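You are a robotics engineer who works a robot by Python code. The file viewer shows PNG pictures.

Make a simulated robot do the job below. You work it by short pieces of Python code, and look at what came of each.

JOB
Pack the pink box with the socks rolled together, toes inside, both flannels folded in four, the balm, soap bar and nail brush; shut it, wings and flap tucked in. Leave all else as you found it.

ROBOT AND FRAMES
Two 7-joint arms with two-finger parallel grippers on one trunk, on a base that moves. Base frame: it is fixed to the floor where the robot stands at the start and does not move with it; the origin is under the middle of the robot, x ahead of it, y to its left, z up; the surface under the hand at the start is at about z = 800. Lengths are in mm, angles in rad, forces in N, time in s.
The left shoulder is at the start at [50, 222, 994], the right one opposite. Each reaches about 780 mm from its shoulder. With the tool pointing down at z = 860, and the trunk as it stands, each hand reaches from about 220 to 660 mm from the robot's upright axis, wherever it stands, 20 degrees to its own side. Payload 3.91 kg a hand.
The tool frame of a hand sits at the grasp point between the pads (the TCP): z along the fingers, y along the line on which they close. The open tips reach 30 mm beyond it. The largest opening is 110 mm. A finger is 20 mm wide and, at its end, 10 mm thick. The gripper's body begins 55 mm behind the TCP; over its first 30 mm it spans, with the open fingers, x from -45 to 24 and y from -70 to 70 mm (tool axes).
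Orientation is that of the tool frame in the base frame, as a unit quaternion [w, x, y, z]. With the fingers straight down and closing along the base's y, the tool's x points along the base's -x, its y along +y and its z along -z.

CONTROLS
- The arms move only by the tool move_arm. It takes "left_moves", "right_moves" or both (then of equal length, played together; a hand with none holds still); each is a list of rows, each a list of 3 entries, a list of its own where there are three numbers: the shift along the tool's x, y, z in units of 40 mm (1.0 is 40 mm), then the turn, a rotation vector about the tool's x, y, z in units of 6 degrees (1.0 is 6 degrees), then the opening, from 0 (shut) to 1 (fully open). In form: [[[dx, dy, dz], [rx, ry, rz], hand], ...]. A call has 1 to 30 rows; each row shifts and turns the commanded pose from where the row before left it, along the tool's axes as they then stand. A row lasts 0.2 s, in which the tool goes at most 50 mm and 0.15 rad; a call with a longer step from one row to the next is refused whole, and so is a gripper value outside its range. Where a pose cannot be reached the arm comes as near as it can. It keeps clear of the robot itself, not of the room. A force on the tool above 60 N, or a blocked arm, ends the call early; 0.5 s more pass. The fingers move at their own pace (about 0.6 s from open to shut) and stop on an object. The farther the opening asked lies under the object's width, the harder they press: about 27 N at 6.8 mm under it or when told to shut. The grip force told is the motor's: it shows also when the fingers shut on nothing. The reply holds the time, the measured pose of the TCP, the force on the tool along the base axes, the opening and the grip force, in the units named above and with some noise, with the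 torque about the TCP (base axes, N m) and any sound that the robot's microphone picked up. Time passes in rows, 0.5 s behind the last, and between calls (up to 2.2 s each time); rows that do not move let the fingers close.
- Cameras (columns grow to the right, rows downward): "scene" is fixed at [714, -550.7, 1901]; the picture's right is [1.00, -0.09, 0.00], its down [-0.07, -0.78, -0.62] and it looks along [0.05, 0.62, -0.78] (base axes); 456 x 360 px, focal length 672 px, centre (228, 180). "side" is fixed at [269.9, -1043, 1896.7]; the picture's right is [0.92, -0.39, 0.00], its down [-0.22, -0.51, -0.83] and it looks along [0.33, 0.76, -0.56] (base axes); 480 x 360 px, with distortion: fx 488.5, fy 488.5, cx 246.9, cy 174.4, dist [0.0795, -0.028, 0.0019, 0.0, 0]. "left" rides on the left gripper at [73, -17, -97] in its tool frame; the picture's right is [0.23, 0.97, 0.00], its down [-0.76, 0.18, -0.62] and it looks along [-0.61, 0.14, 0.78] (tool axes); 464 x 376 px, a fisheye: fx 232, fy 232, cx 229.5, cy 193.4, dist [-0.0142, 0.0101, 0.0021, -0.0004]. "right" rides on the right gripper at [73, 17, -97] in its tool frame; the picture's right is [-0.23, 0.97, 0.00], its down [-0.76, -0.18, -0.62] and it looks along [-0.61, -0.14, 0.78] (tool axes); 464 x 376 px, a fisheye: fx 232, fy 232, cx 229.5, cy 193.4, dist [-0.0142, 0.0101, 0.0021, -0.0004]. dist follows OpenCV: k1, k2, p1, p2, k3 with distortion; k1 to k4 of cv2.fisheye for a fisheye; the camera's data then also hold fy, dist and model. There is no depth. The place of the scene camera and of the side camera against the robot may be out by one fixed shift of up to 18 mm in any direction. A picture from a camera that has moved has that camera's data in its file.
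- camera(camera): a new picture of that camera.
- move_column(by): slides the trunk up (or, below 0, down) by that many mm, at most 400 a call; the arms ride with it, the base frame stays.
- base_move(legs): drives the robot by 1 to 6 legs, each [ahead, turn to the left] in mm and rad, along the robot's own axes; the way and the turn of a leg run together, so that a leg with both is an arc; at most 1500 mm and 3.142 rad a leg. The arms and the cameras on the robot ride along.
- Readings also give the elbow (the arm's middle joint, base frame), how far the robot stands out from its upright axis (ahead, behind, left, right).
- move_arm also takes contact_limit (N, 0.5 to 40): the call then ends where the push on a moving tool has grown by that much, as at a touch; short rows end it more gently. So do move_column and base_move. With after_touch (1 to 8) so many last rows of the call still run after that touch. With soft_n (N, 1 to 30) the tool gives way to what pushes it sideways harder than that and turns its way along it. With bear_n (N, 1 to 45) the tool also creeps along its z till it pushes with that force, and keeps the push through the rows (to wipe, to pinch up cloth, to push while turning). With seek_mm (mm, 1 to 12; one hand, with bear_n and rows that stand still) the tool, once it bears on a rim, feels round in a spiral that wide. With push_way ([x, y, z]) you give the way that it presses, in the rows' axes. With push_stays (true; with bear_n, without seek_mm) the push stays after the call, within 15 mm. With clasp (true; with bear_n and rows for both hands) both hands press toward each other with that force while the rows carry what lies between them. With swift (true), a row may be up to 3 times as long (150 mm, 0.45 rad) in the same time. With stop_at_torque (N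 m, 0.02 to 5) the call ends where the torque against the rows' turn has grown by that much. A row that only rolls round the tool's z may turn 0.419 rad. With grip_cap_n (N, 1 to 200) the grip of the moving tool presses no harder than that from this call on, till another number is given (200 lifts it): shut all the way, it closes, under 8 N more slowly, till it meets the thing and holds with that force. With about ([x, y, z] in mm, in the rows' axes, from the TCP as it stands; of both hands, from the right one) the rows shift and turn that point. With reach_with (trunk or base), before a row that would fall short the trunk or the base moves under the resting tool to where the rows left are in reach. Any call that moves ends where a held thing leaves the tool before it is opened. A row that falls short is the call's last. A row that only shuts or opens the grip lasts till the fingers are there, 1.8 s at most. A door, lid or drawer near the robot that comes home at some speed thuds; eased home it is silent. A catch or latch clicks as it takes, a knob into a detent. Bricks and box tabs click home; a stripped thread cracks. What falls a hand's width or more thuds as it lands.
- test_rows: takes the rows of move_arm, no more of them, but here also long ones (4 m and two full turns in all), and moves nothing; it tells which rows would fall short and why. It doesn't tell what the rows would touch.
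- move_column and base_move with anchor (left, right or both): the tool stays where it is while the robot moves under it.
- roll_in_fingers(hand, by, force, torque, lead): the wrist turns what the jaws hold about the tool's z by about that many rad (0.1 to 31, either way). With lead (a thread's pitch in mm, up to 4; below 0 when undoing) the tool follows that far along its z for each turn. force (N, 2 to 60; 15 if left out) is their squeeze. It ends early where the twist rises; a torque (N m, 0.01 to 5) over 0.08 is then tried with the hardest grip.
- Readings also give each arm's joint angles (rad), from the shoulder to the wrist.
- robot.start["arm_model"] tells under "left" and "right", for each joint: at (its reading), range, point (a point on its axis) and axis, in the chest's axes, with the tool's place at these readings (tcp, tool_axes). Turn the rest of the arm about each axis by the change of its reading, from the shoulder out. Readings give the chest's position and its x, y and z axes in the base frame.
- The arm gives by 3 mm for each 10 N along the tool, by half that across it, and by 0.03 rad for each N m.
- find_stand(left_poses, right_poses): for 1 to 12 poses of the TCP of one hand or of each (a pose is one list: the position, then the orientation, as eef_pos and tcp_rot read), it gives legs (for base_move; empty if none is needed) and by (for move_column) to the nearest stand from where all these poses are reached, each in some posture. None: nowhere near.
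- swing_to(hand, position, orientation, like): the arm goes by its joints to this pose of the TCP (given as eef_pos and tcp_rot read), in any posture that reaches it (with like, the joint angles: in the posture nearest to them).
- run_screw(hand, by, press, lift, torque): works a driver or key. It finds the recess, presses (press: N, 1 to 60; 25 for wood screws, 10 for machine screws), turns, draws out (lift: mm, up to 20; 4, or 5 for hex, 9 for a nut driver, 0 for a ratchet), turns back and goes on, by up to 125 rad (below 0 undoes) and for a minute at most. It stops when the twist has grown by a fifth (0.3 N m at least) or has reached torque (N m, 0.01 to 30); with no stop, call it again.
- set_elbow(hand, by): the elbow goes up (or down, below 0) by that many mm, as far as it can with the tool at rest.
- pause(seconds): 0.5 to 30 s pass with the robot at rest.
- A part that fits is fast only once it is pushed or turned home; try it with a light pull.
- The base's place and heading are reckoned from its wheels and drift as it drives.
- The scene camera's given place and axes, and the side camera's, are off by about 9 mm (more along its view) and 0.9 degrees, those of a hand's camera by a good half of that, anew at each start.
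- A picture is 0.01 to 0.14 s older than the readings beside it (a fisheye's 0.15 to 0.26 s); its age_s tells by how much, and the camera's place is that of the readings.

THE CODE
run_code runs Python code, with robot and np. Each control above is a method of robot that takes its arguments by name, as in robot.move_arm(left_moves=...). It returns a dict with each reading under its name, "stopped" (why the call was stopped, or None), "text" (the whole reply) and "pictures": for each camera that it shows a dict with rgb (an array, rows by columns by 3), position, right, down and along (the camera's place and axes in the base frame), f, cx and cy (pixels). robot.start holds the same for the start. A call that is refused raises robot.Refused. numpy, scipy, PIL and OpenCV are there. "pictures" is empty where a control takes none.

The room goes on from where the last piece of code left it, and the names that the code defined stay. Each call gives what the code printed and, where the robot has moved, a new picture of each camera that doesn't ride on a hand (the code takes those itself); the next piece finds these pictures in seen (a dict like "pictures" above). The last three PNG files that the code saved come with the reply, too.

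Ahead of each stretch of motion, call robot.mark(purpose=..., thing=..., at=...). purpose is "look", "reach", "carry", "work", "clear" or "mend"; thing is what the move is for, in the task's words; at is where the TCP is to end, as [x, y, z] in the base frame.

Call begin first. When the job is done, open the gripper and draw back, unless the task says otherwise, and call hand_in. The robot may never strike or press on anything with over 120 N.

Request:
begin()

```text
The code runs in /workdir/runs/start0.
t: 0.0
left_eef_pos: [577.6, 222.0, 952.2]
left_tcp_rot: [0.0, 0.0, 1.0, -0.001]
left_force: [0.0, 0.0, 0.0]
left_torque: [0.0, 0.0, 0.0]
left_finger_gap: 110.0
left_grasp_force: 0.1
left_joint angles: [1.955, 0.414, -1.84, 0.869, 1.909, -1.714, 0.433]
left_elbow: [312.0, 323.9, 1094.0]
right_eef_pos: [395.0, -85.2, 964.8]
right_tcp_rot: [0.001, -0.002, 1.0, 0.0]
right_force: [0.0, 0.0, 0.0]
right_torque: [0.0, 0.0, 0.0]
right_finger_gap: 110.0
right_grasp_force: 0.1
right_joint angles: [2.026, 0.515, -1.595, 1.759, -1.143, 1.689, -1.88]
right_elbow: [292.0, -352.0, 1112.0]
trunk travel left (down, up): [-236.0, 246.0]
robot x, y, heading: [-0.2, 0.7, -0.005]
stands out: [620.0, 290.0, 390.0, 410.0]
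chest position: [-0.0, -0.0, 994.2]
chest axes: [[1.0, 0.0, 0.0], [0.0, 1.0, 0.0], [0.0, 0.0, 1.0]]
at 0 s; pictures: scene, side
```

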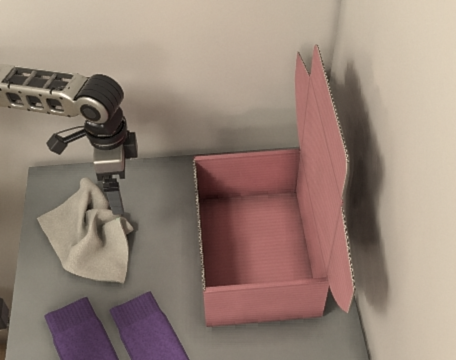

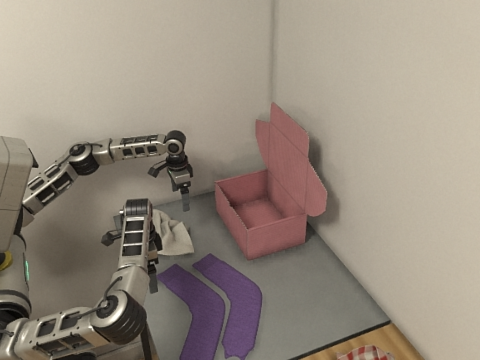

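```python
from PIL import Image
import cv2, json
print(robot.start.keys())
def save(p,name,s=2):
    im=Image.fromarray(np.asarray(p['rgb']).astype(np.uint8)); im=im.resize((im.width*s,im.height*s),Image.LANCZOS); im.save(name)
P={}
for c in ['scene','side','left','right']:
    r=robot.camera(camera=c); P[c]=r['pictures'][c]
    print(c,{k:v for k,v in P[c].items() if k!='rgb'})
print(r.keys()); print(r['text'])
save(P['side'],'side.png',3);save(P['left'],'left.png');save(P['right'],'right.png')
print(robot.start['arm_model'])
```

```text
dict_keys(['stopped', 'text', 't', 'left_eef_pos', 'left_tcp_rot', 'left_force', 'left_torque', 'left_finger_gap', 'left_grasp_force', 'left_joint angles', 'left_elbow', 'right_eef_pos', 'right_tcp_rot', 'right_force', 'right_torque', 'right_finger_gap', 'right_grasp_force', 'right_joint angles', 'right_elbow', 'trunk travel left (down, up)', 'robot x, y, heading', 'stands out', 'chest position', 'chest axes', 'pictures', 'arm_model'])
scene {'position': array([ 714. , -550.7, 1901. ]), 'right': array([ 0.9963, -0.0863,  0.    ]), 'down': array([-0.0675, -0.7792, -0.6231]), 'along': array([ 0.0538,  0.6208, -0.7822]), 'f': 671.8, 'cx': 228.0, 'cy': 180.0, 'age_s': 0.077}
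side {'position': array([  269.9, -1043. ,  1896.7]), 'right': array([ 0.9196, -0.3929,  0.    ]), 'down': array([-0.219 , -0.5126, -0.8302]), 'along': array([ 0.3262,  0.7635, -0.5574]), 'f': 488.5, 'cx': 246.9, 'cy': 174.4, 'fy': 488.5, 'dist': array([ 0.0795, -0.028 ,  0.0019,  0.    ,  0.    ]), 'model': 'radial', 'age_s': 0.063}
left {'position': array([ 504.7,  204.4, 1049. ]), 'right': array([-0.2285,  0.9736, -0.0025]), 'down': array([0.7617, 0.1804, 0.6224]), 'along': array([ 0.6063,  0.1403, -0.7827]), 'f': 232.0, 'cx': 229.5, 'cy': 193.4, 'fy': 232.0, 'dist': array([-0.0142,  0.0101,  0.0021, -0.0004]), 'model': 'fisheye', 'age_s': 0.226}
right {'position': array([ 321.3,  -67.7, 1062. ]), 'right': array([ 2.230e-01,  9.748e-01, -5.000e-04]), 'down': array([ 0.7617, -0.1739,  0.6241]), 'along': array([ 0.6084, -0.1397, -0.7813]), 'f': 232.0, 'cx': 229.5, 'cy': 193.4, 'fy': 232.0, 'dist': array([-0.0142,  0.0101,  0.0021, -0.0004]), 'model': 'fisheye', 'age_s': 0.213}
dict_keys(['stopped', 'text', 'taken', 'pictures'])
taken
{'left': {'at': [1.95477, 0.41382, -1.83975, 0.8697, 1.90939, -1.71444, 0.43319], 'range': [[-1.15192, 2.96706], [-0.40143, 2.56563], [-2.56563, 2.56563], [0.03491, 2.51327], [-2.86234, 2.86234], [-2.00713, 2.00713], [-3.00197, 3.00197]], 'point': [[50.0, 157.8, 0.0], [50.0, 222.2, 0.0], [125.8, 258.1, 30.6], [311.8, 324.3, 100.0], [401.7, 303.6, 119.9], [577.6, 222.3, 148.0], [577.6, 222.2, 93.0]], 'axis': [[0.0, -1.0, 0.0], [-0.3746, 0.0, 0.9272], [-0.8489, -0.4022, -0.343], [0.262, 0.2433, -0.9339], [-0.8984, 0.415, -0.1439], [-0.4195, -0.9077, 0.0014], [-0.0001, 0.0015, 1.0]], 'slides': [False, False, False, False, False, False, False], 'tcp': [577.6, 222.0, -42.0], 'tool_axes': [[-1.0, -0.0003, -0.0001], [-0.0003, 1.0, -0.0015], [0.0001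, -0.0015, -1.0]]}, 'right': {'at': [2.0272, 0.5154, -1.59593, 1.75912, -1.14319, 1.68965, -1.88042], 'range': [[-1.15192, 2.96706], [-0.40143, 2.56563], [-2.56563, 2.56563], [0.03491, 2.51327], [-2.86234, 2.86234], [-2.00713, 2.00713], [-3.00197, 3.00197]], 'point': [[50.0, -157.8, 0.0], [50.0, -222.2, 0.0], [119.7, -266.2, 34.2], [291.5, -351.5, 118.0], [336.1, -270.7, 137.3], [394.7, -85.3, 160.6], [394.8, -85.3, 105.6]], 'axis': [[0.0, -1.0, 0.0], [0.4407, 0.0, -0.8977], [0.7811, -0.4929, 0.3835], [-0.4294, 0.0219, 0.9028], [0.2991, 0.9467, 0.1193], [-0.9535, 0.3014, -0.0015], [0.0016, 0.0002, -1.0]], 'slides': [False, False, False, False, False, False, False], 'tcp': [395.0, -85.2, -29.4], 'tool_axes': [[-1.0, -0.0034, -0.0016], [-0.0034, 1.0, 0.0002], [0.0016, 0.0002, -1.0]]}}
at 0 s; pictures: side.png, left.png, right.png
```

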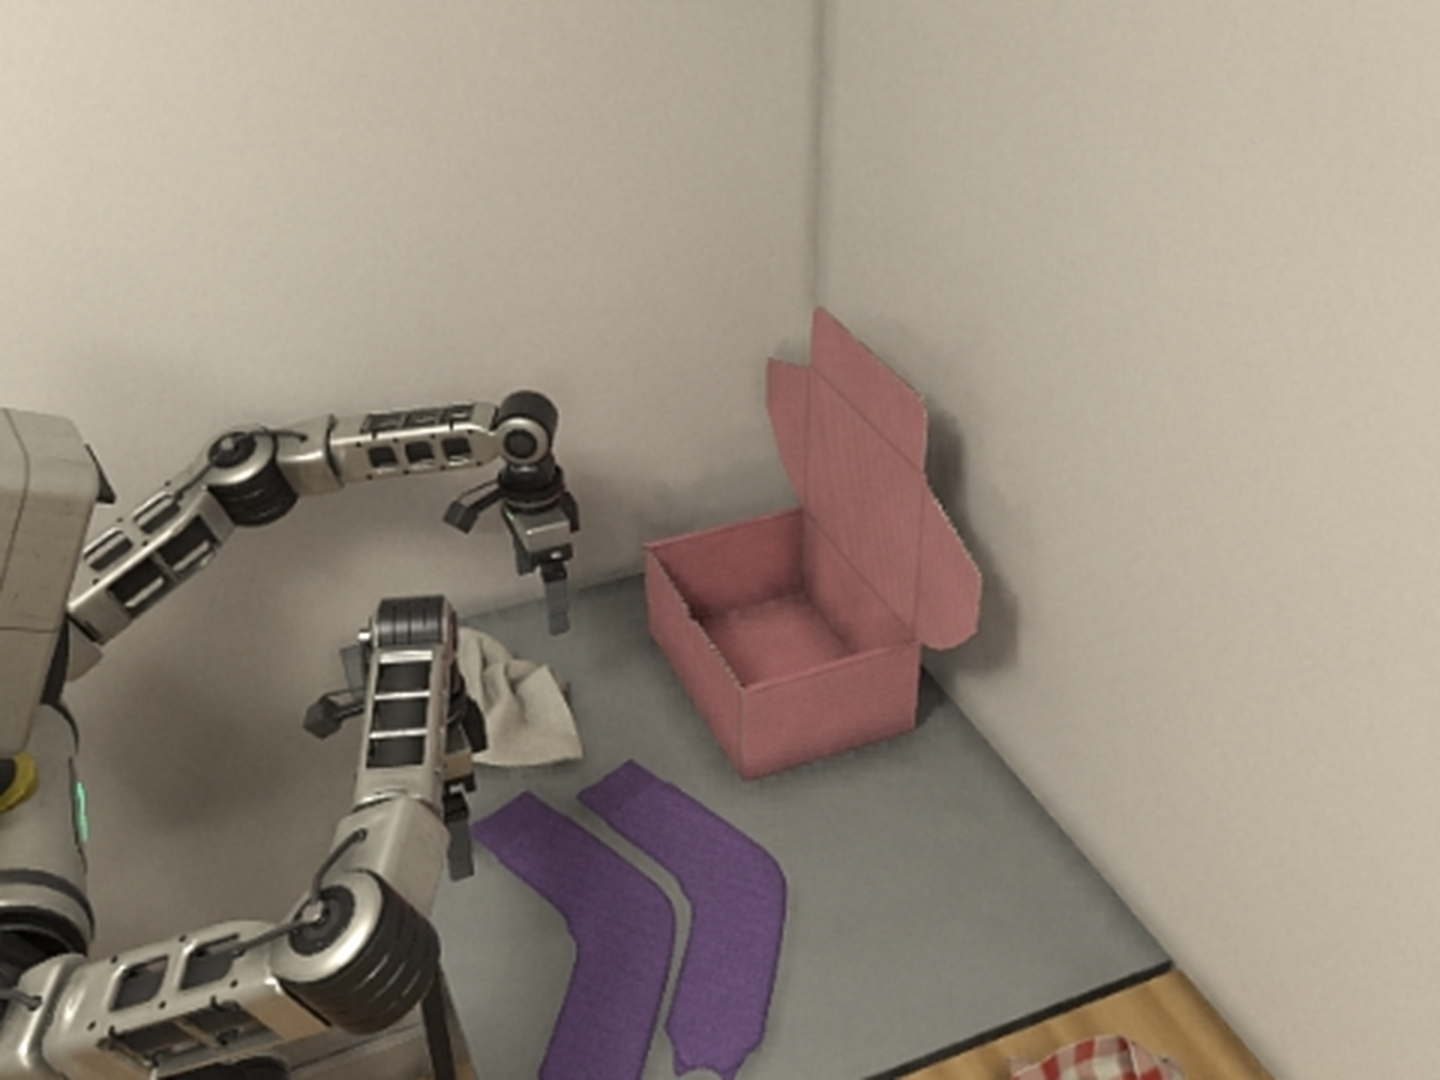

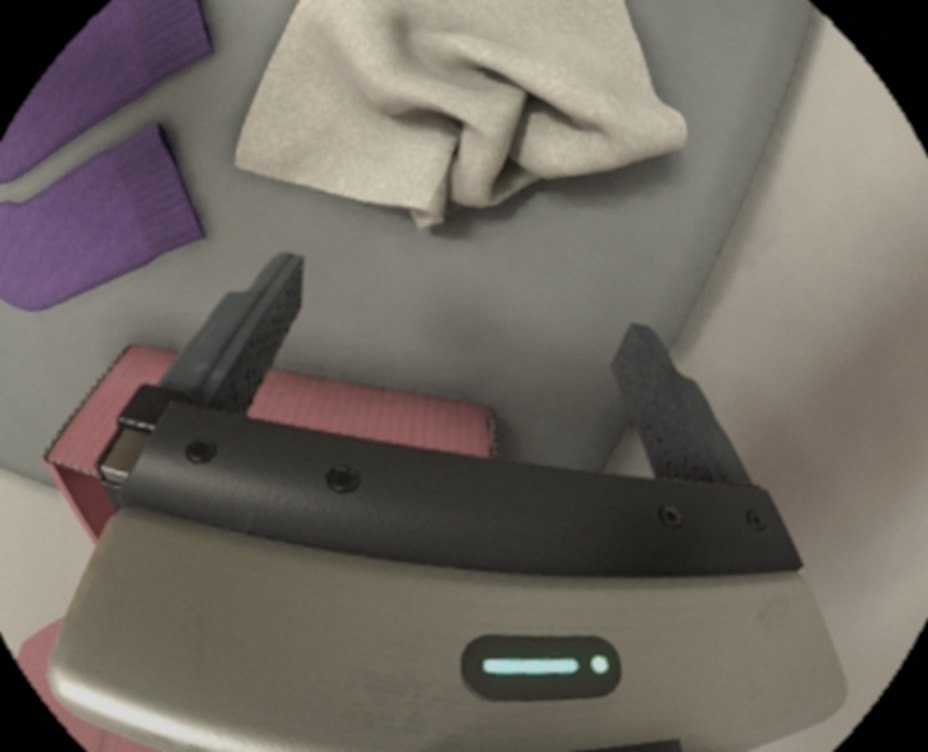

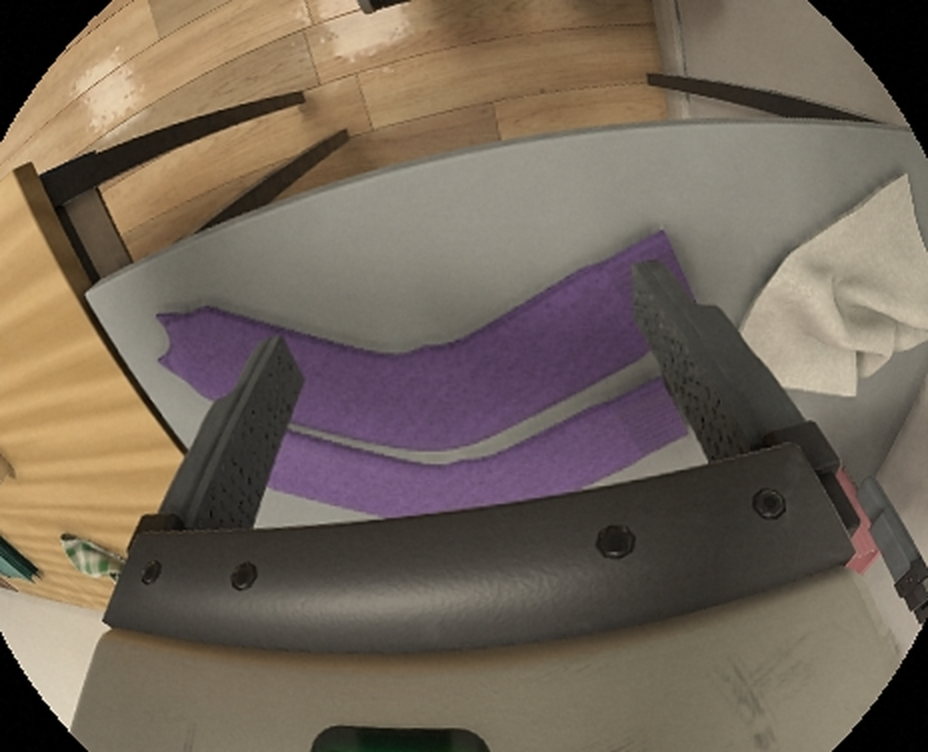

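```python
from scipy.spatial.transform import Rotation as Rot
def proj(p,X):
    X=np.atleast_2d(np.asarray(X,float)); d=X-p['position']
    c=np.stack([d@p['right'],d@p['down'],d@p['along']],-1)
    m=p.get('model',None); fy=p.get('fy',p['f'])
    if m=='fisheye':
        r=np.hypot(c[:,0],c[:,1]); th=np.arctan2(r,c[:,2]); k=p['dist']
        td=th*(1+k[0]*th**2+k[1]*th**4+k[2]*th**6+k[3]*th**8)
        x=td*c[:,0]/np.maximum(r,1e-9); y=td*c[:,1]/np.maximum(r,1e-9)
    else:
        z=np.maximum(c[:,2],1e-3); x=c[:,0]/z; y=c[:,1]/z
        if m=='radial':
            k1,k2,p1,p2,k3=p['dist']; r2=np.minimum(x*x+y*y,1.5); g=1+k1*r2+k2*r2**2+k3*r2**3
            x,y=x*g+2*p1*x*y+p2*(r2+2*x*x), y*g+p1*(r2+2*y*y)+2*p2*x*y
    return np.stack([p['f']*x+p['cx'],fy*y+p['cy']],-1)
def ray(p,u,v):
    m=p.get('model',None); fy=p.get('fy',p['f'])
    x=(u-p['cx'])/p['f']; y=(v-p['cy'])/fy
    if m=='fisheye':
        td=np.hypot(x,y); th=td; k=p['dist']
        for i in range(20): th=td/(1+k[0]*th**2+k[1]*th**4+k[2]*th**6+k[3]*th**8)
        c=np.array([np.sin(th)*x/max(td,1e-9),np.sin(th)*y/max(td,1e-9),np.cos(th)])
    else:
        if m=='radial':
            q=cv2.undistortPoints(np.array([[[x,y]]],float),np.eye(3),np.array(p['dist'],float))[0,0]; x,y=q
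        c=np.array([x,y,1.]); c/=np.linalg.norm(c)
    d=c[0]*p['right']+c[1]*p['down']+c[2]*p['along']
    return d/np.linalg.norm(d)
def onz(p,u,v,z=800):
    d=ray(p,u,v); return p['position']+d*(z-p['position'][2])/d[2]
def tri(obs):
    A=np.zeros((3,3));b=np.zeros(3)
    for p,u,v in obs:
        d=ray(p,u,v); M=np.eye(3)-np.outer(d,d); A+=M; b+=M@p['position']
    X=np.linalg.solve(A,b)
    return X,[round(float(np.linalg.norm(np.cross(X-p['position'],ray(p,u,v)))),1) for p,u,v in obs]
from PIL import ImageDraw
def ortho(p,xr,yr,z=800,s=1.5,name=None,grid=50):
    # up = +x, left = +y
    H=int((xr[1]-xr[0])*s); W=int((yr[1]-yr[0])*s)
    xs=xr[1]-(np.arange(H)+.5)/s; ys=yr[1]-(np.arange(W)+.5)/s
    X,Y=np.meshgrid(xs,ys,indexing='ij')
    uv=proj(p,np.stack([X.ravel(),Y.ravel(),np.full(X.size,z)],-1)).astype(np.float32)
    im=cv2.remap(np.asarray(p['rgb']).astype(np.uint8),uv[:,0].reshape(H,W),uv[:,1].reshape(H,W),cv2.INTER_CUBIC)
    im=Image.fromarray(im)
    if grid:
        d=ImageDraw.Draw(im,'RGBA')
        for x in range(int(np.ceil(xr[0]/grid))*grid,int(xr[1])+1,grid):
            r=(xr[1]-x)*s; d.line([0,r,W,r],fill=(0,255,255,60)); d.text((2,r+1),str(x),fill=(255,255,0,255))
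        for y in range(int(np.ceil(yr[0]/grid))*grid,int(yr[1])+1,grid):
            c=(yr[1]-y)*s; d.line([c,0,c,H],fill=(0,255,255,60)); d.text((c+2,2),str(y),fill=(255,255,0,255))
    if name: im.save(name)
    return im
def crop(p,u0,v0,u1,v1,s,name,tick=20):
    im=Image.fromarray(np.asarray(p['rgb']).astype(np.uint8)).crop((u0,v0,u1,v1)).resize(((u1-u0)*s,(v1-v0)*s),Image.BICUBIC)
    d=ImageDraw.Draw(im,'RGBA')
    if tick:
        for u in range((u0//tick+1)*tick,u1,tick):
            c=(u-u0+.5)*s; d.line([c,0,c,8],fill=(255,255,0,255)); d.text((c+2,8),str(u),fill=(255,255,0,255))
        for v in range((v0//tick+1)*tick,v1,tick):
            c=(v-v0+.5)*s; d.line([0,c,8,c],fill=(255,255,0,255)); d.text((10,c-4),str(v),fill=(255,255,0,255))
    if name: im.save(name)
    return im
P0=dict(P)
ortho(P['side'],(250,1050),(-600,600),name='a.png',s=1.1)
ortho(P['scene'],(250,1050),(-200,600),name='b.png',s=1.2)
ortho(P['right'],(150,1050),(-1100,500),name='c.png',s=0.9)
```

```text
at 0 s; pictures: a.png, b.png, c.png
```

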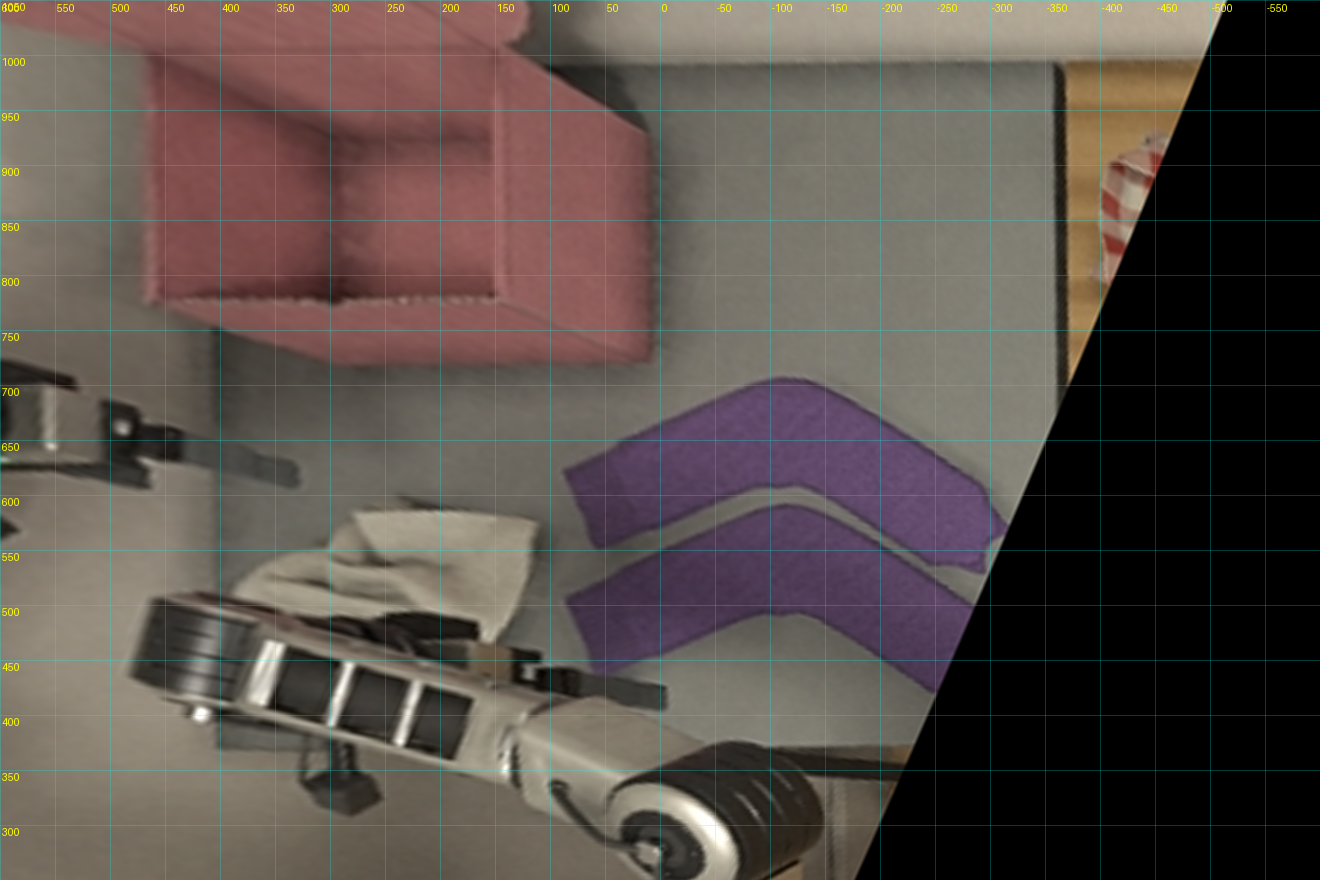

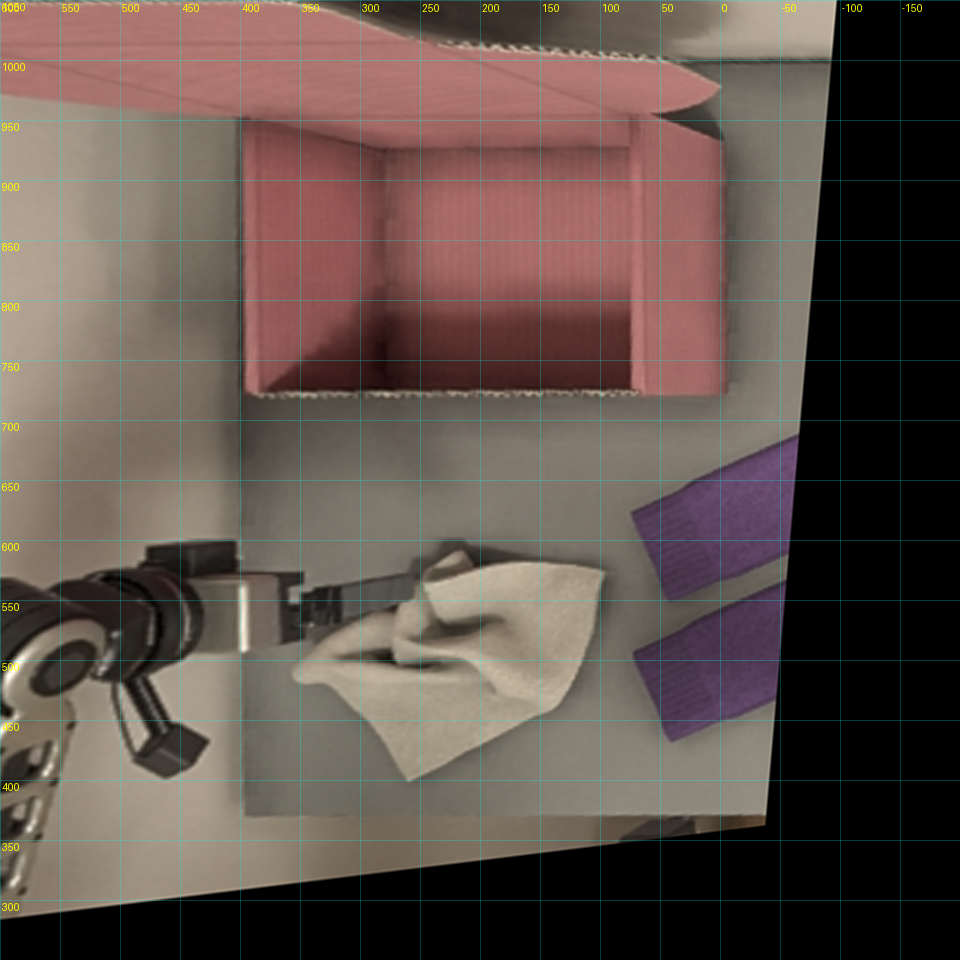

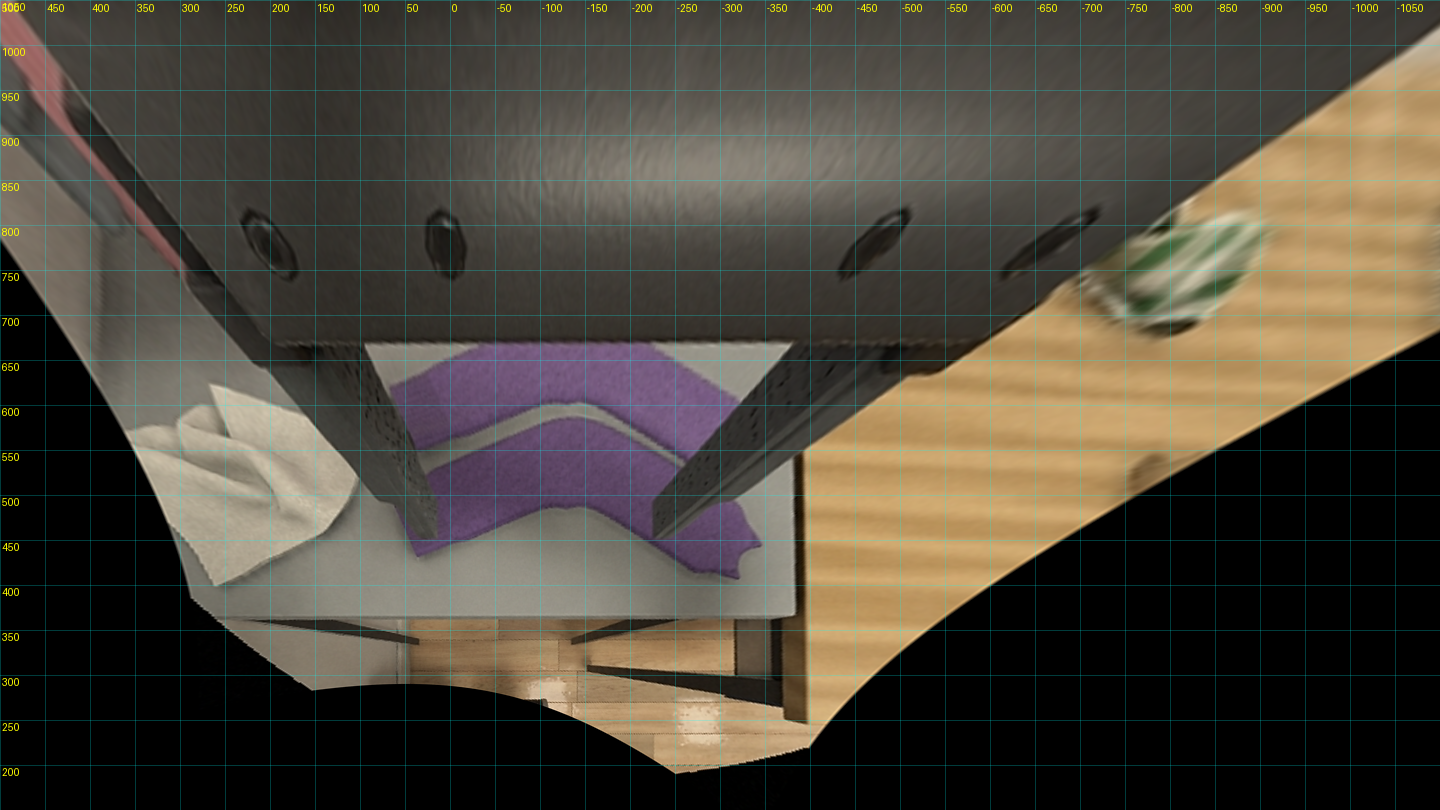

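```python
crop(P['right'],0,130,150,330,6,'a.png')
crop(P['side'],150,230,420,360,5,'b.png')
crop(P['scene'],170,30,400,350,4,'c.png')
```

```text
at 0 s; pictures: a.png, b.png, c.png
```

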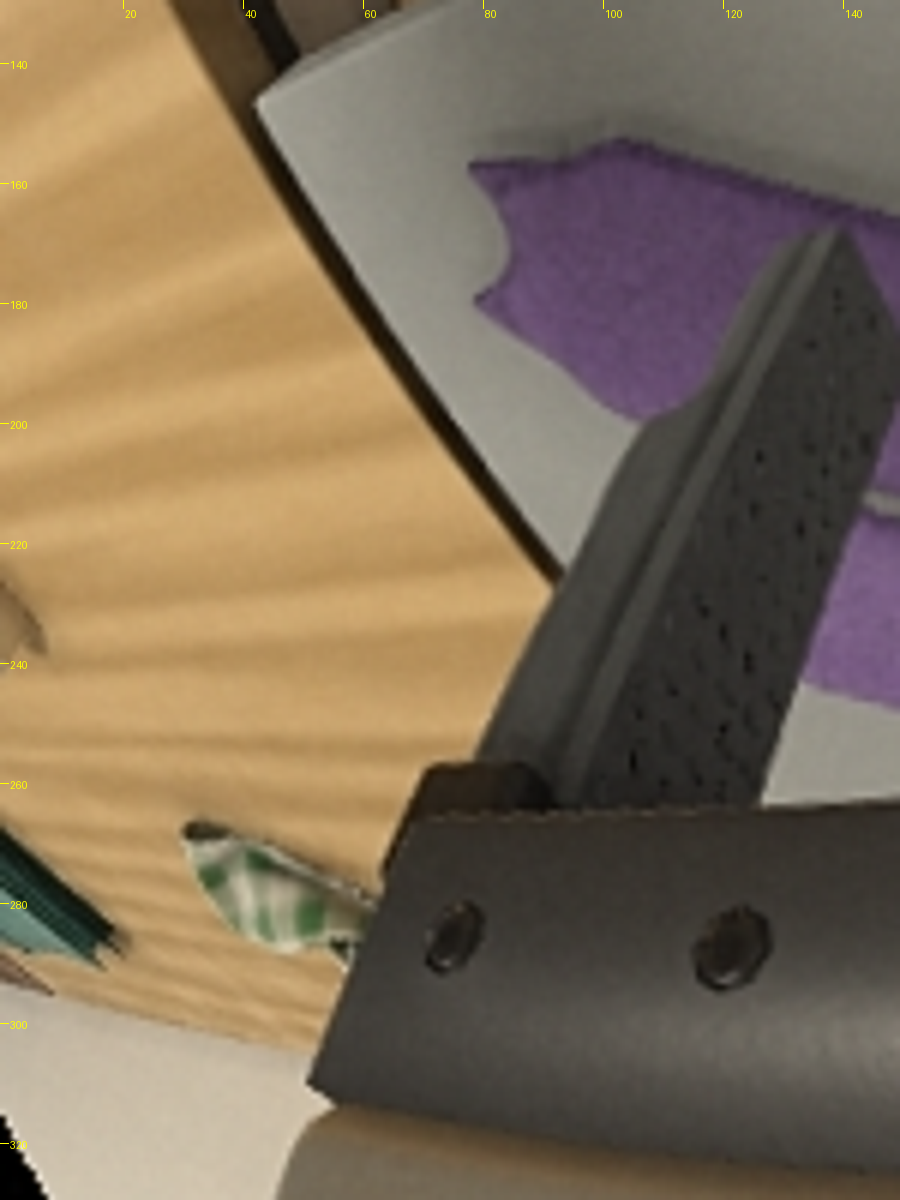

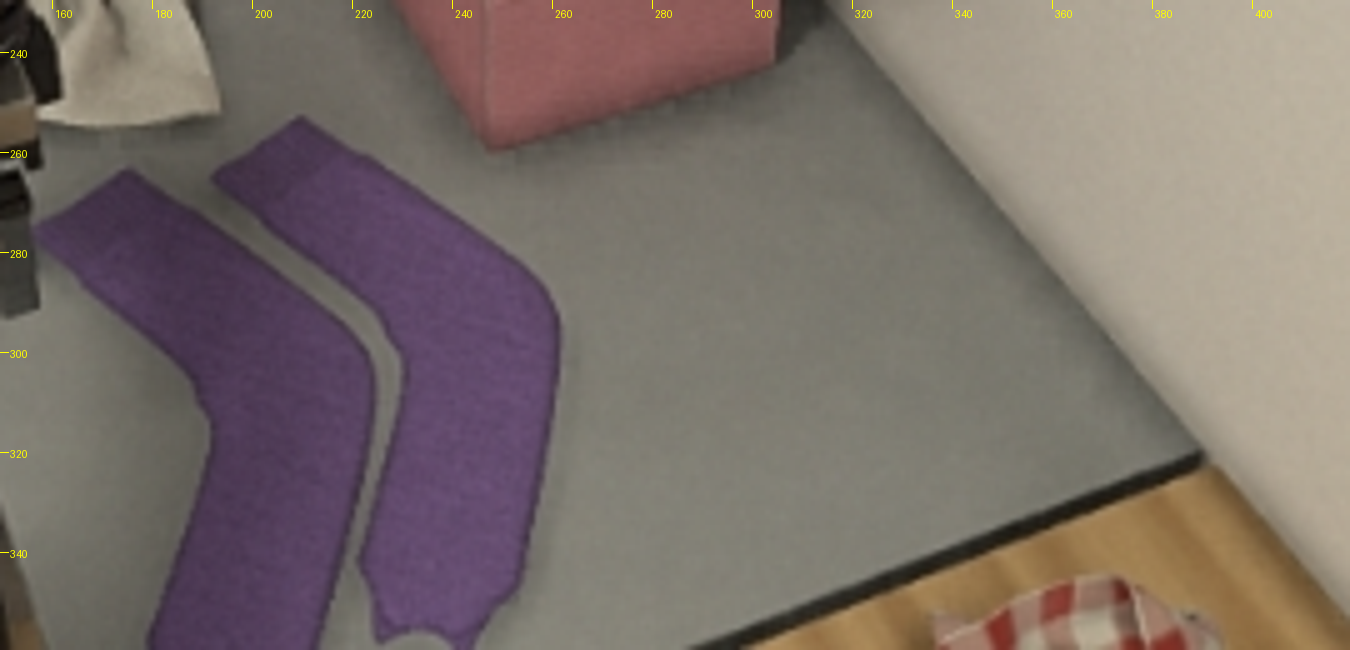

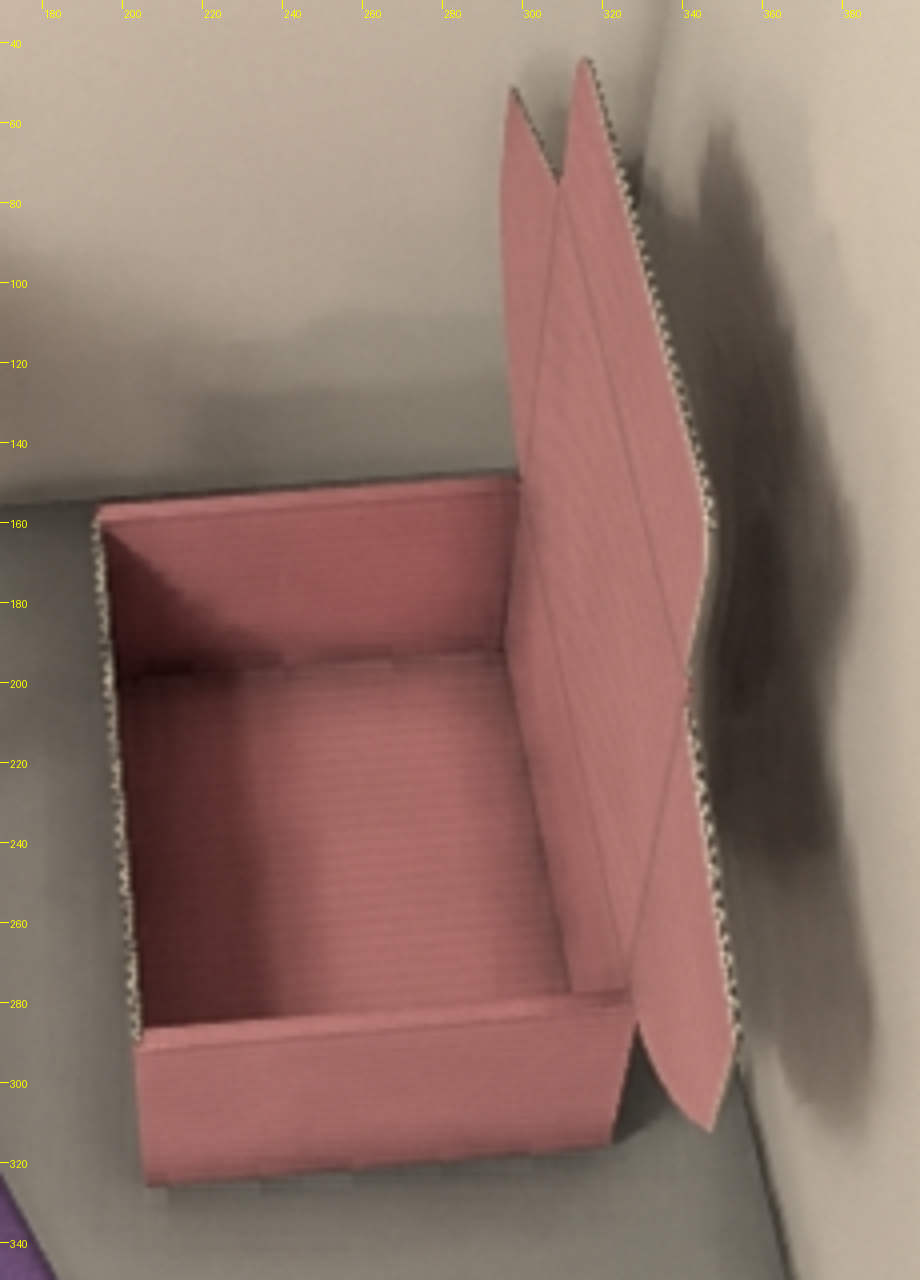

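```python
print('wall/floor', onz(P['right'],328,10,0), onz(P['right'],333,55,0), onz(P['right'],342,30,80))
crop(P['side'],200,90,340,270,6,'a.png',10)
crop(P['left'],100,0,360,130,5,'b.png')
crop(P['scene'],25,165,150,295,8,'c.png',10)
r=robot.test_rows(right_moves=[[[0,0,-1],[0,0,0],1]]*3)
print(r)
```

```text
wall/floor [245.37327192 389.96667365   0.        ] [462.92625042 385.50648035   0.        ] [341.27693404 407.70711711  80.        ]
{'stopped': None, 'text': 'every row is in reach', 'every row is in reach': '', 'pictures': {}}
at 0 s; pictures: scene, side, a.png, b.png, c.png
```

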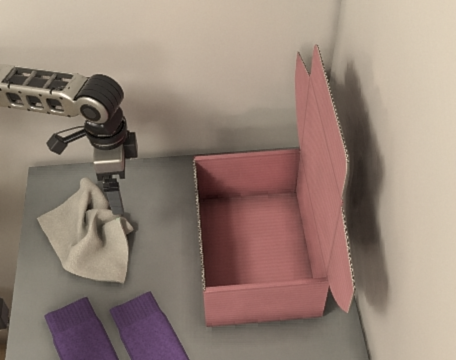

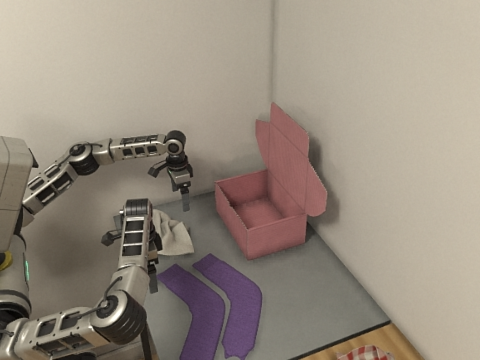

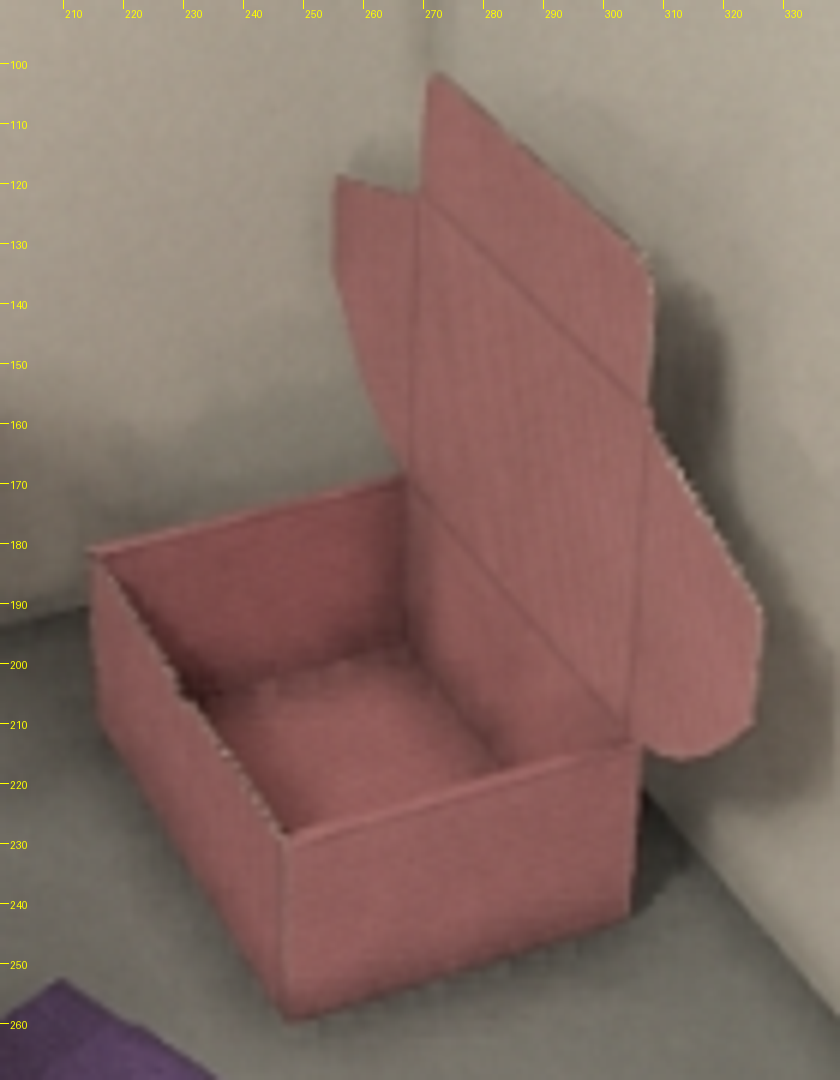

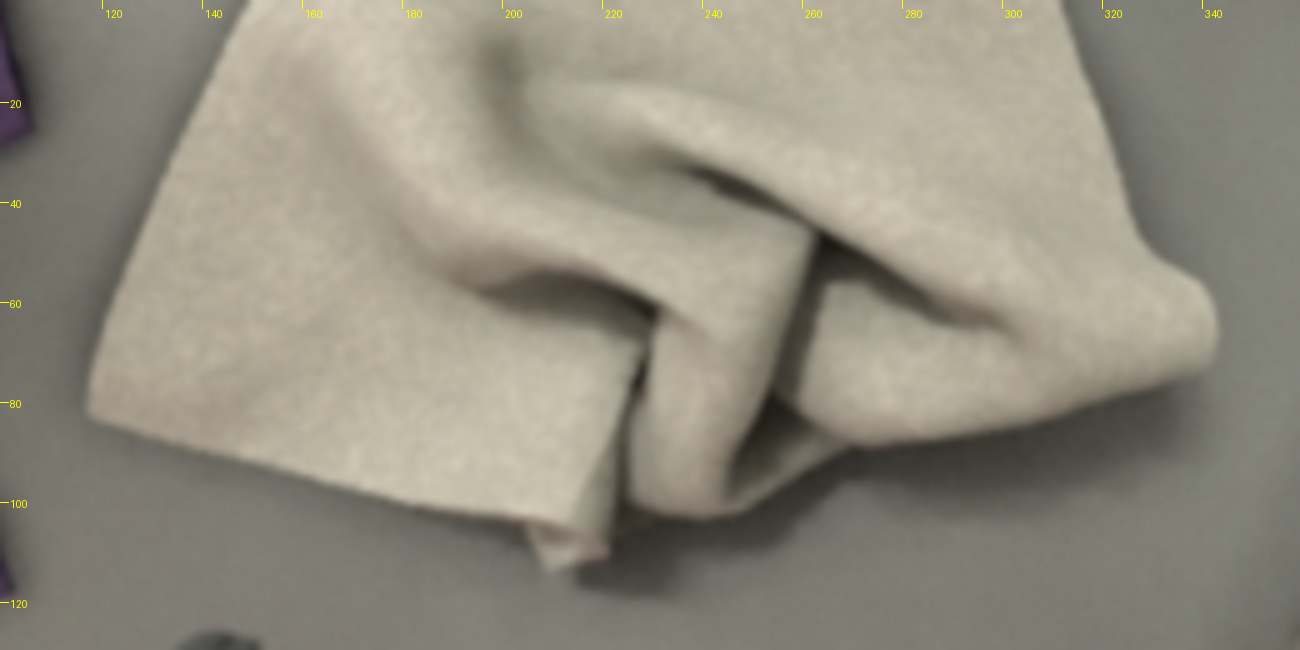

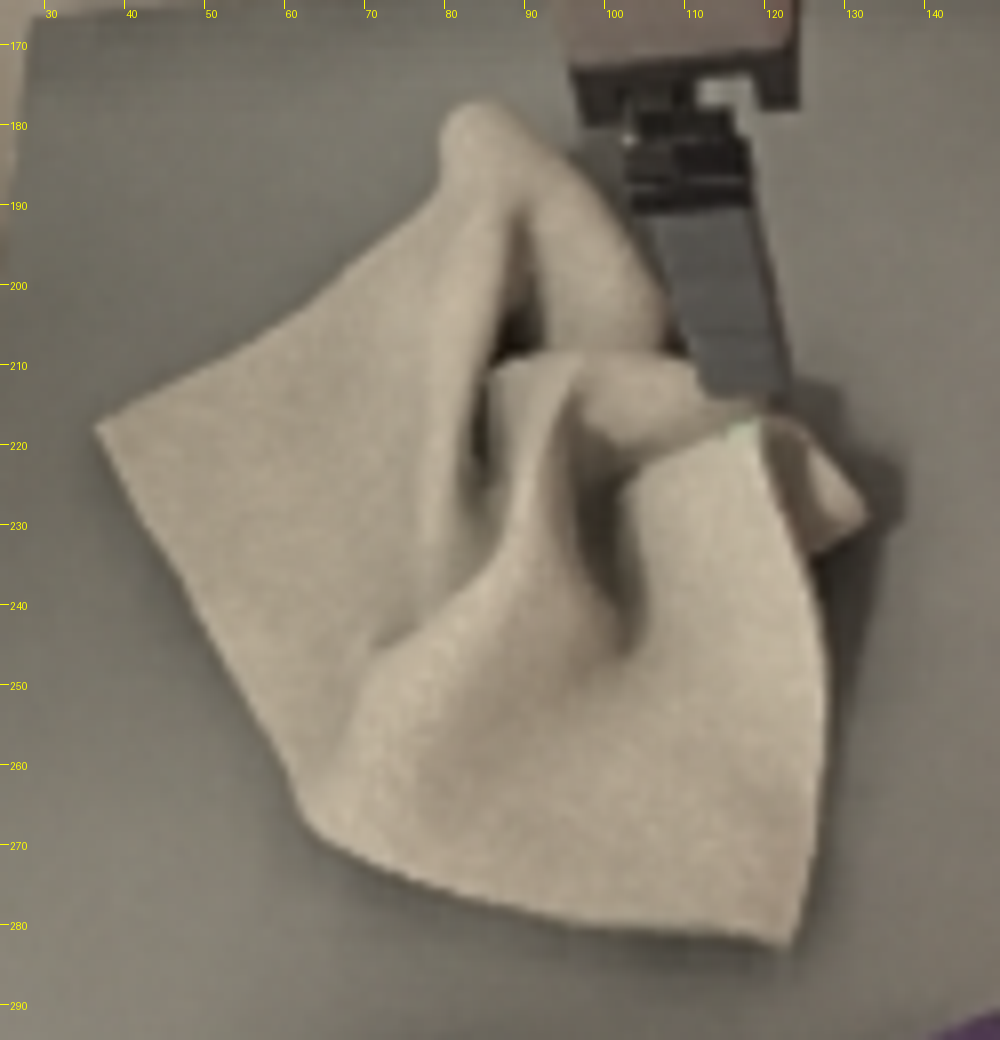

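```python
from scipy.interpolate import PchipInterpolator
from scipy.spatial.transform import Slerp
np.set_printoptions(precision=2,suppress=True,linewidth=160)
def q2R(q): return Rot.from_quat([q[1],q[2],q[3],q[0]]).as_matrix()
def R2q(R):
    q=Rot.from_matrix(R).as_quat(); return [float(q[3]),float(q[0]),float(q[1]),float(q[2])]
def rv(axis,deg):
    a=np.asarray(axis,float); return Rot.from_rotvec(a/np.linalg.norm(a)*np.radians(deg)).as_matrix()
RD=np.diag([-1.,1.,-1.])
def ori(yaw=0,roll=0,pitch=0):
    # yaw about z; pitch>0: fingers point ahead (+x before yaw); roll>0: fingers point to +y before yaw
    return rv([0,0,1],yaw)@rv([1,0,0],roll)@rv([0,1,0],-pitch)@RD
S=dict(robot.start); CMD={}; OPEN={'left':1.,'right':1.}; LOG=[]
def meas(h): return np.array(S[h+'_eef_pos'],float),q2R(S[h+'_tcp_rot'])
def sync(hs=('left','right')):
    for h in hs: CMD[h]=meas(h)
sync()
def upd(r):
    for k,v in r.items():
        if k!='pictures': S[k]=v
    LOG.append({k:v for k,v in r.items() if k!='pictures'})
def show(hs=('left','right')):
    for h in hs:
        p,R=meas(h); e=np.degrees(Rot.from_matrix(CMD[h][1].T@R).magnitude())
        print(h,'p',p,'err',p-CMD[h][0],'%.1fdeg'%e,'F',S[h+'_force'],'gap',S[h+'_finger_gap'],'gF',S[h+'_grasp_force'],'\n   q',np.array(S[h+'_joint angles']),'elb',S[h+'_elbow'])
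    print('t',S['t'],'stopped',S['stopped'],'out',S['stands out'],'chest',S['chest position'], {k:v for k,v in LOG[-1].items() if k not in robot.start} if LOG else '')
def plan(wps,v=35,w=0.12,ns=None):
    # wps: {hand:[(pos,R,open),...]} equal lengths; None keeps the value before
    full={}
    for h,L in wps.items():
        cur=[np.array(CMD[h][0]),CMD[h][1],OPEN[h]]; F=[tuple(cur)]
        for wp in L:
            wp=list(wp)+[None]*(3-len(wp))
            cur=[cur[i] if wp[i] is None else wp[i] for i in range(3)]; cur[0]=np.array(cur[0],float); F.append(tuple(cur))
        full[h]=F
    K=len(next(iter(full.values())))-1
    vs=np.broadcast_to(v,(K,))
    dur=[]
    for k in range(K):
        d=0.5
        for F in full.values():
            d=max(d,np.linalg.norm(F[k+1][0]-F[k][0])/vs[k],Rot.from_matrix(F[k][1].T@F[k+1][1]).magnitude()/w)
        dur.append(d)
    dur=np.array(dur if ns is None else ns,float)
    T=np.r_[0,np.cumsum(dur)]; N=int(np.ceil(T[-1]-1e-6))
    while True:
        ts=np.linspace(0,T[-1],N+1); out={}; ok=True
        for h,F in full.items():
            pos=np.array([f[0] for f in F]); 
            ps=PchipInterpolator(T,pos)(ts) if K>1 else pos[0]+np.outer(ts/T[-1],pos[1]-pos[0])
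            Rs=Slerp(T,Rot.from_matrix([f[1] for f in F]))(np.clip(ts,0,T[-1])).as_matrix()
            os_=np.interp(ts,T,[f[2] for f in F])
            out[h]=list(zip(ps,Rs,os_))
            if np.linalg.norm(np.diff(ps,axis=0),axis=1).max()>49 or max(Rot.from_matrix(Rs[i].T@Rs[i+1]).magnitude() for i in range(N))>0.147: ok=False
        if ok: return out
        N+=1
def torows(L):
    rows=[]
    for a,b in zip(L[:-1],L[1:]):
        rows.append([[float(x) for x in a[1].T@(b[0]-a[0])/40],[float(x) for x in np.degrees(Rot.from_matrix(a[1].T@b[1]).as_rotvec())/6],float(np.clip(b[2],0,1))])
    return rows
def run(pl,quiet=False,**kw):
    N=len(next(iter(pl.values())))-1
    nch=int(np.ceil(N/30)); cuts=np.linspace(0,N,nch+1).round().astype(int)
    for a,b in zip(cuts[:-1],cuts[1:]):
        r=robot.move_arm(**{h+'_moves':torows(L[a:b+1]) for h,L in pl.items()},**kw); upd(r)
        for h,L in pl.items(): CMD[h]=(L[b][0],L[b][1]); OPEN[h]=float(L[b][2])
        if r['stopped'] or 'bear_n' in kw or 'soft_n' in kw:
            sync(pl.keys())
            if r['stopped']: break
    if not quiet: show(pl.keys())
    return r
def go(left=None,right=None,v=35,w=0.12,ns=None,hold=0,**kw):
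    pl=plan({h:L for h,L in (('left',left),('right',right)) if L is not None},v,w,ns)
    for h in pl: pl[h]+= [pl[h][-1]]*hold
    return run(pl,**kw)
def test(left=None,right=None,v=48,w=0.145):
    pl=plan({h:L for h,L in (('left',left),('right',right)) if L is not None},v,w)
    N=len(next(iter(pl.values())))-1
    idx=np.unique(np.linspace(0,N,min(N,30)+1).round().astype(int))
    r=robot.test_rows(**{h+'_moves':torows([L[i] for i in idx]) for h,L in pl.items()})
    print(len(idx)-1,'rows:',r['text']); return r
def grip(left=None,right=None,n=1,**kw):
    pl={h:[(CMD[h][0],CMD[h][1],OPEN[h])]+[(CMD[h][0],CMD[h][1],o)]*n for h,o in (('left',left),('right',right)) if o is not None}
    return run(pl,**kw)
PIC=[]
def cam(c):
    p=robot.camera(camera=c)['pictures'][c]; p['name']=c; p['t']=S['t']
    if c in('left','right'): p['tcp']=meas(c); p['gap']=S[c+'_finger_gap']
    PIC.append(p); return p
AM=robot.start['arm_model']
def fk(h,q,chest=None,A=None):
    m=AM[h]; chest=np.array(S['chest position'] if chest is None else chest,float); A=np.array(S['chest axes']).T if A is None else A
    R=np.eye(3); t=np.zeros(3); pts=[];axs=[]
    for i in range(7):
        p=np.array(m['point'][i]); a=np.array(m['axis'][i]); a=a/np.linalg.norm(a)
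        pts.append(R@p+t); axs.append(R@a)
        Ri=Rot.from_rotvec(a*(q[i]-m['at'][i])).as_matrix()
        t=t+R@(p-Ri@p); R=R@Ri
    tcp=R@np.array(m['tcp'])+t; Rt=R@np.array(m['tool_axes']).T
    return A@tcp+chest,A@Rt,np.array(pts)@A.T+chest,np.array(axs)@A.T
def ik(h,pos,R,q0=None,chest=None,A=None,it=60):
    q=np.array(S[h+'_joint angles'] if q0 is None else q0,float); lo,hi=np.array(AM[h]['range']).T
    for i in range(it):
        p,Rt,pts,axs=fk(h,q,chest,A)
        e=np.r_[(np.array(pos)-p)/300,Rot.from_matrix(R@Rt.T).as_rotvec()]
        if np.abs(e).max()<1e-3: break
        J=np.r_[np.cross(axs,p-pts).T/300,axs.T]
        dq=J.T@np.linalg.solve(J@J.T+1e-3*np.eye(6),e); dq*=min(1,0.2/np.abs(dq).max())
        q=np.clip(q+dq,lo+.02,hi-.02)
    return q,float(np.abs(e).max()),pts
def predict(pl,every=3):
    for h,L in pl.items():
        q=None
        for i,(p,R,o) in enumerate(L):
            q,e,pts=ik(h,p,R,q)
            if i%every==0 or i==len(L)-1: print(h,i,'q',q,'e %.3f'%e,'elb',pts[3].round(),'wr',pts[5].round())
Rlook=rv([1,0,0],-32)@ori(-30)
test(right=[([470,-440,1090],Rlook,0.5)])
predict(plan({'right':[([470,-440,1090],Rlook,0.5)]}))
predict(plan({'left':[([585,50,880],ori(22),0.5)]}))
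test(left=[([585,50,880],ori(22),0.5)])
```

```text
8 rows: every row is in reach
right 0 q [ 2.03  0.52 -1.6   1.76 -1.14  1.69 -1.88] e 0.000 elb [ 292. -351. 1112.] wr [ 395.  -85. 1155.]
right 3 q [ 2.12  0.67 -1.65  1.71 -1.21  1.88 -1.96] e 0.000 elb [ 260. -392. 1122.] wr [ 410. -153. 1187.]
right 6 q [ 2.28  0.76 -1.83  1.59 -1.32  1.99 -2.12] e 0.001 elb [ 227. -414. 1139.] wr [ 429. -222. 1214.]
right 9 q [ 2.44  0.77 -2.1   1.39 -1.46  1.99 -2.34] e 0.001 elb [ 204. -416. 1160.] wr [ 452. -292. 1238.]
right 11 q [ 2.45  0.75 -2.17  1.2  -1.6   1.98 -2.48] e 0.000 elb [ 205. -413. 1163.] wr [ 470. -339. 1251.]
left 0 q [ 1.95  0.41 -1.84  0.87  1.91 -1.71  0.43] e 0.000 elb [ 312.  324. 1094.] wr [ 578.  222. 1142.]
left 3 q [ 1.89  0.25 -1.85  0.85  1.93 -1.63  0.77] e 0.000 elb [ 330.  276. 1081.] wr [ 581.  136. 1106.]
left 6 q [ 1.81  0.   -1.86  0.66  1.94 -1.59  1.01] e 0.000 elb [ 341.  204. 1058.] wr [ 585.   50. 1070.]
4 rows: every row is in reach
at 0 s; pictures: scene, side
```

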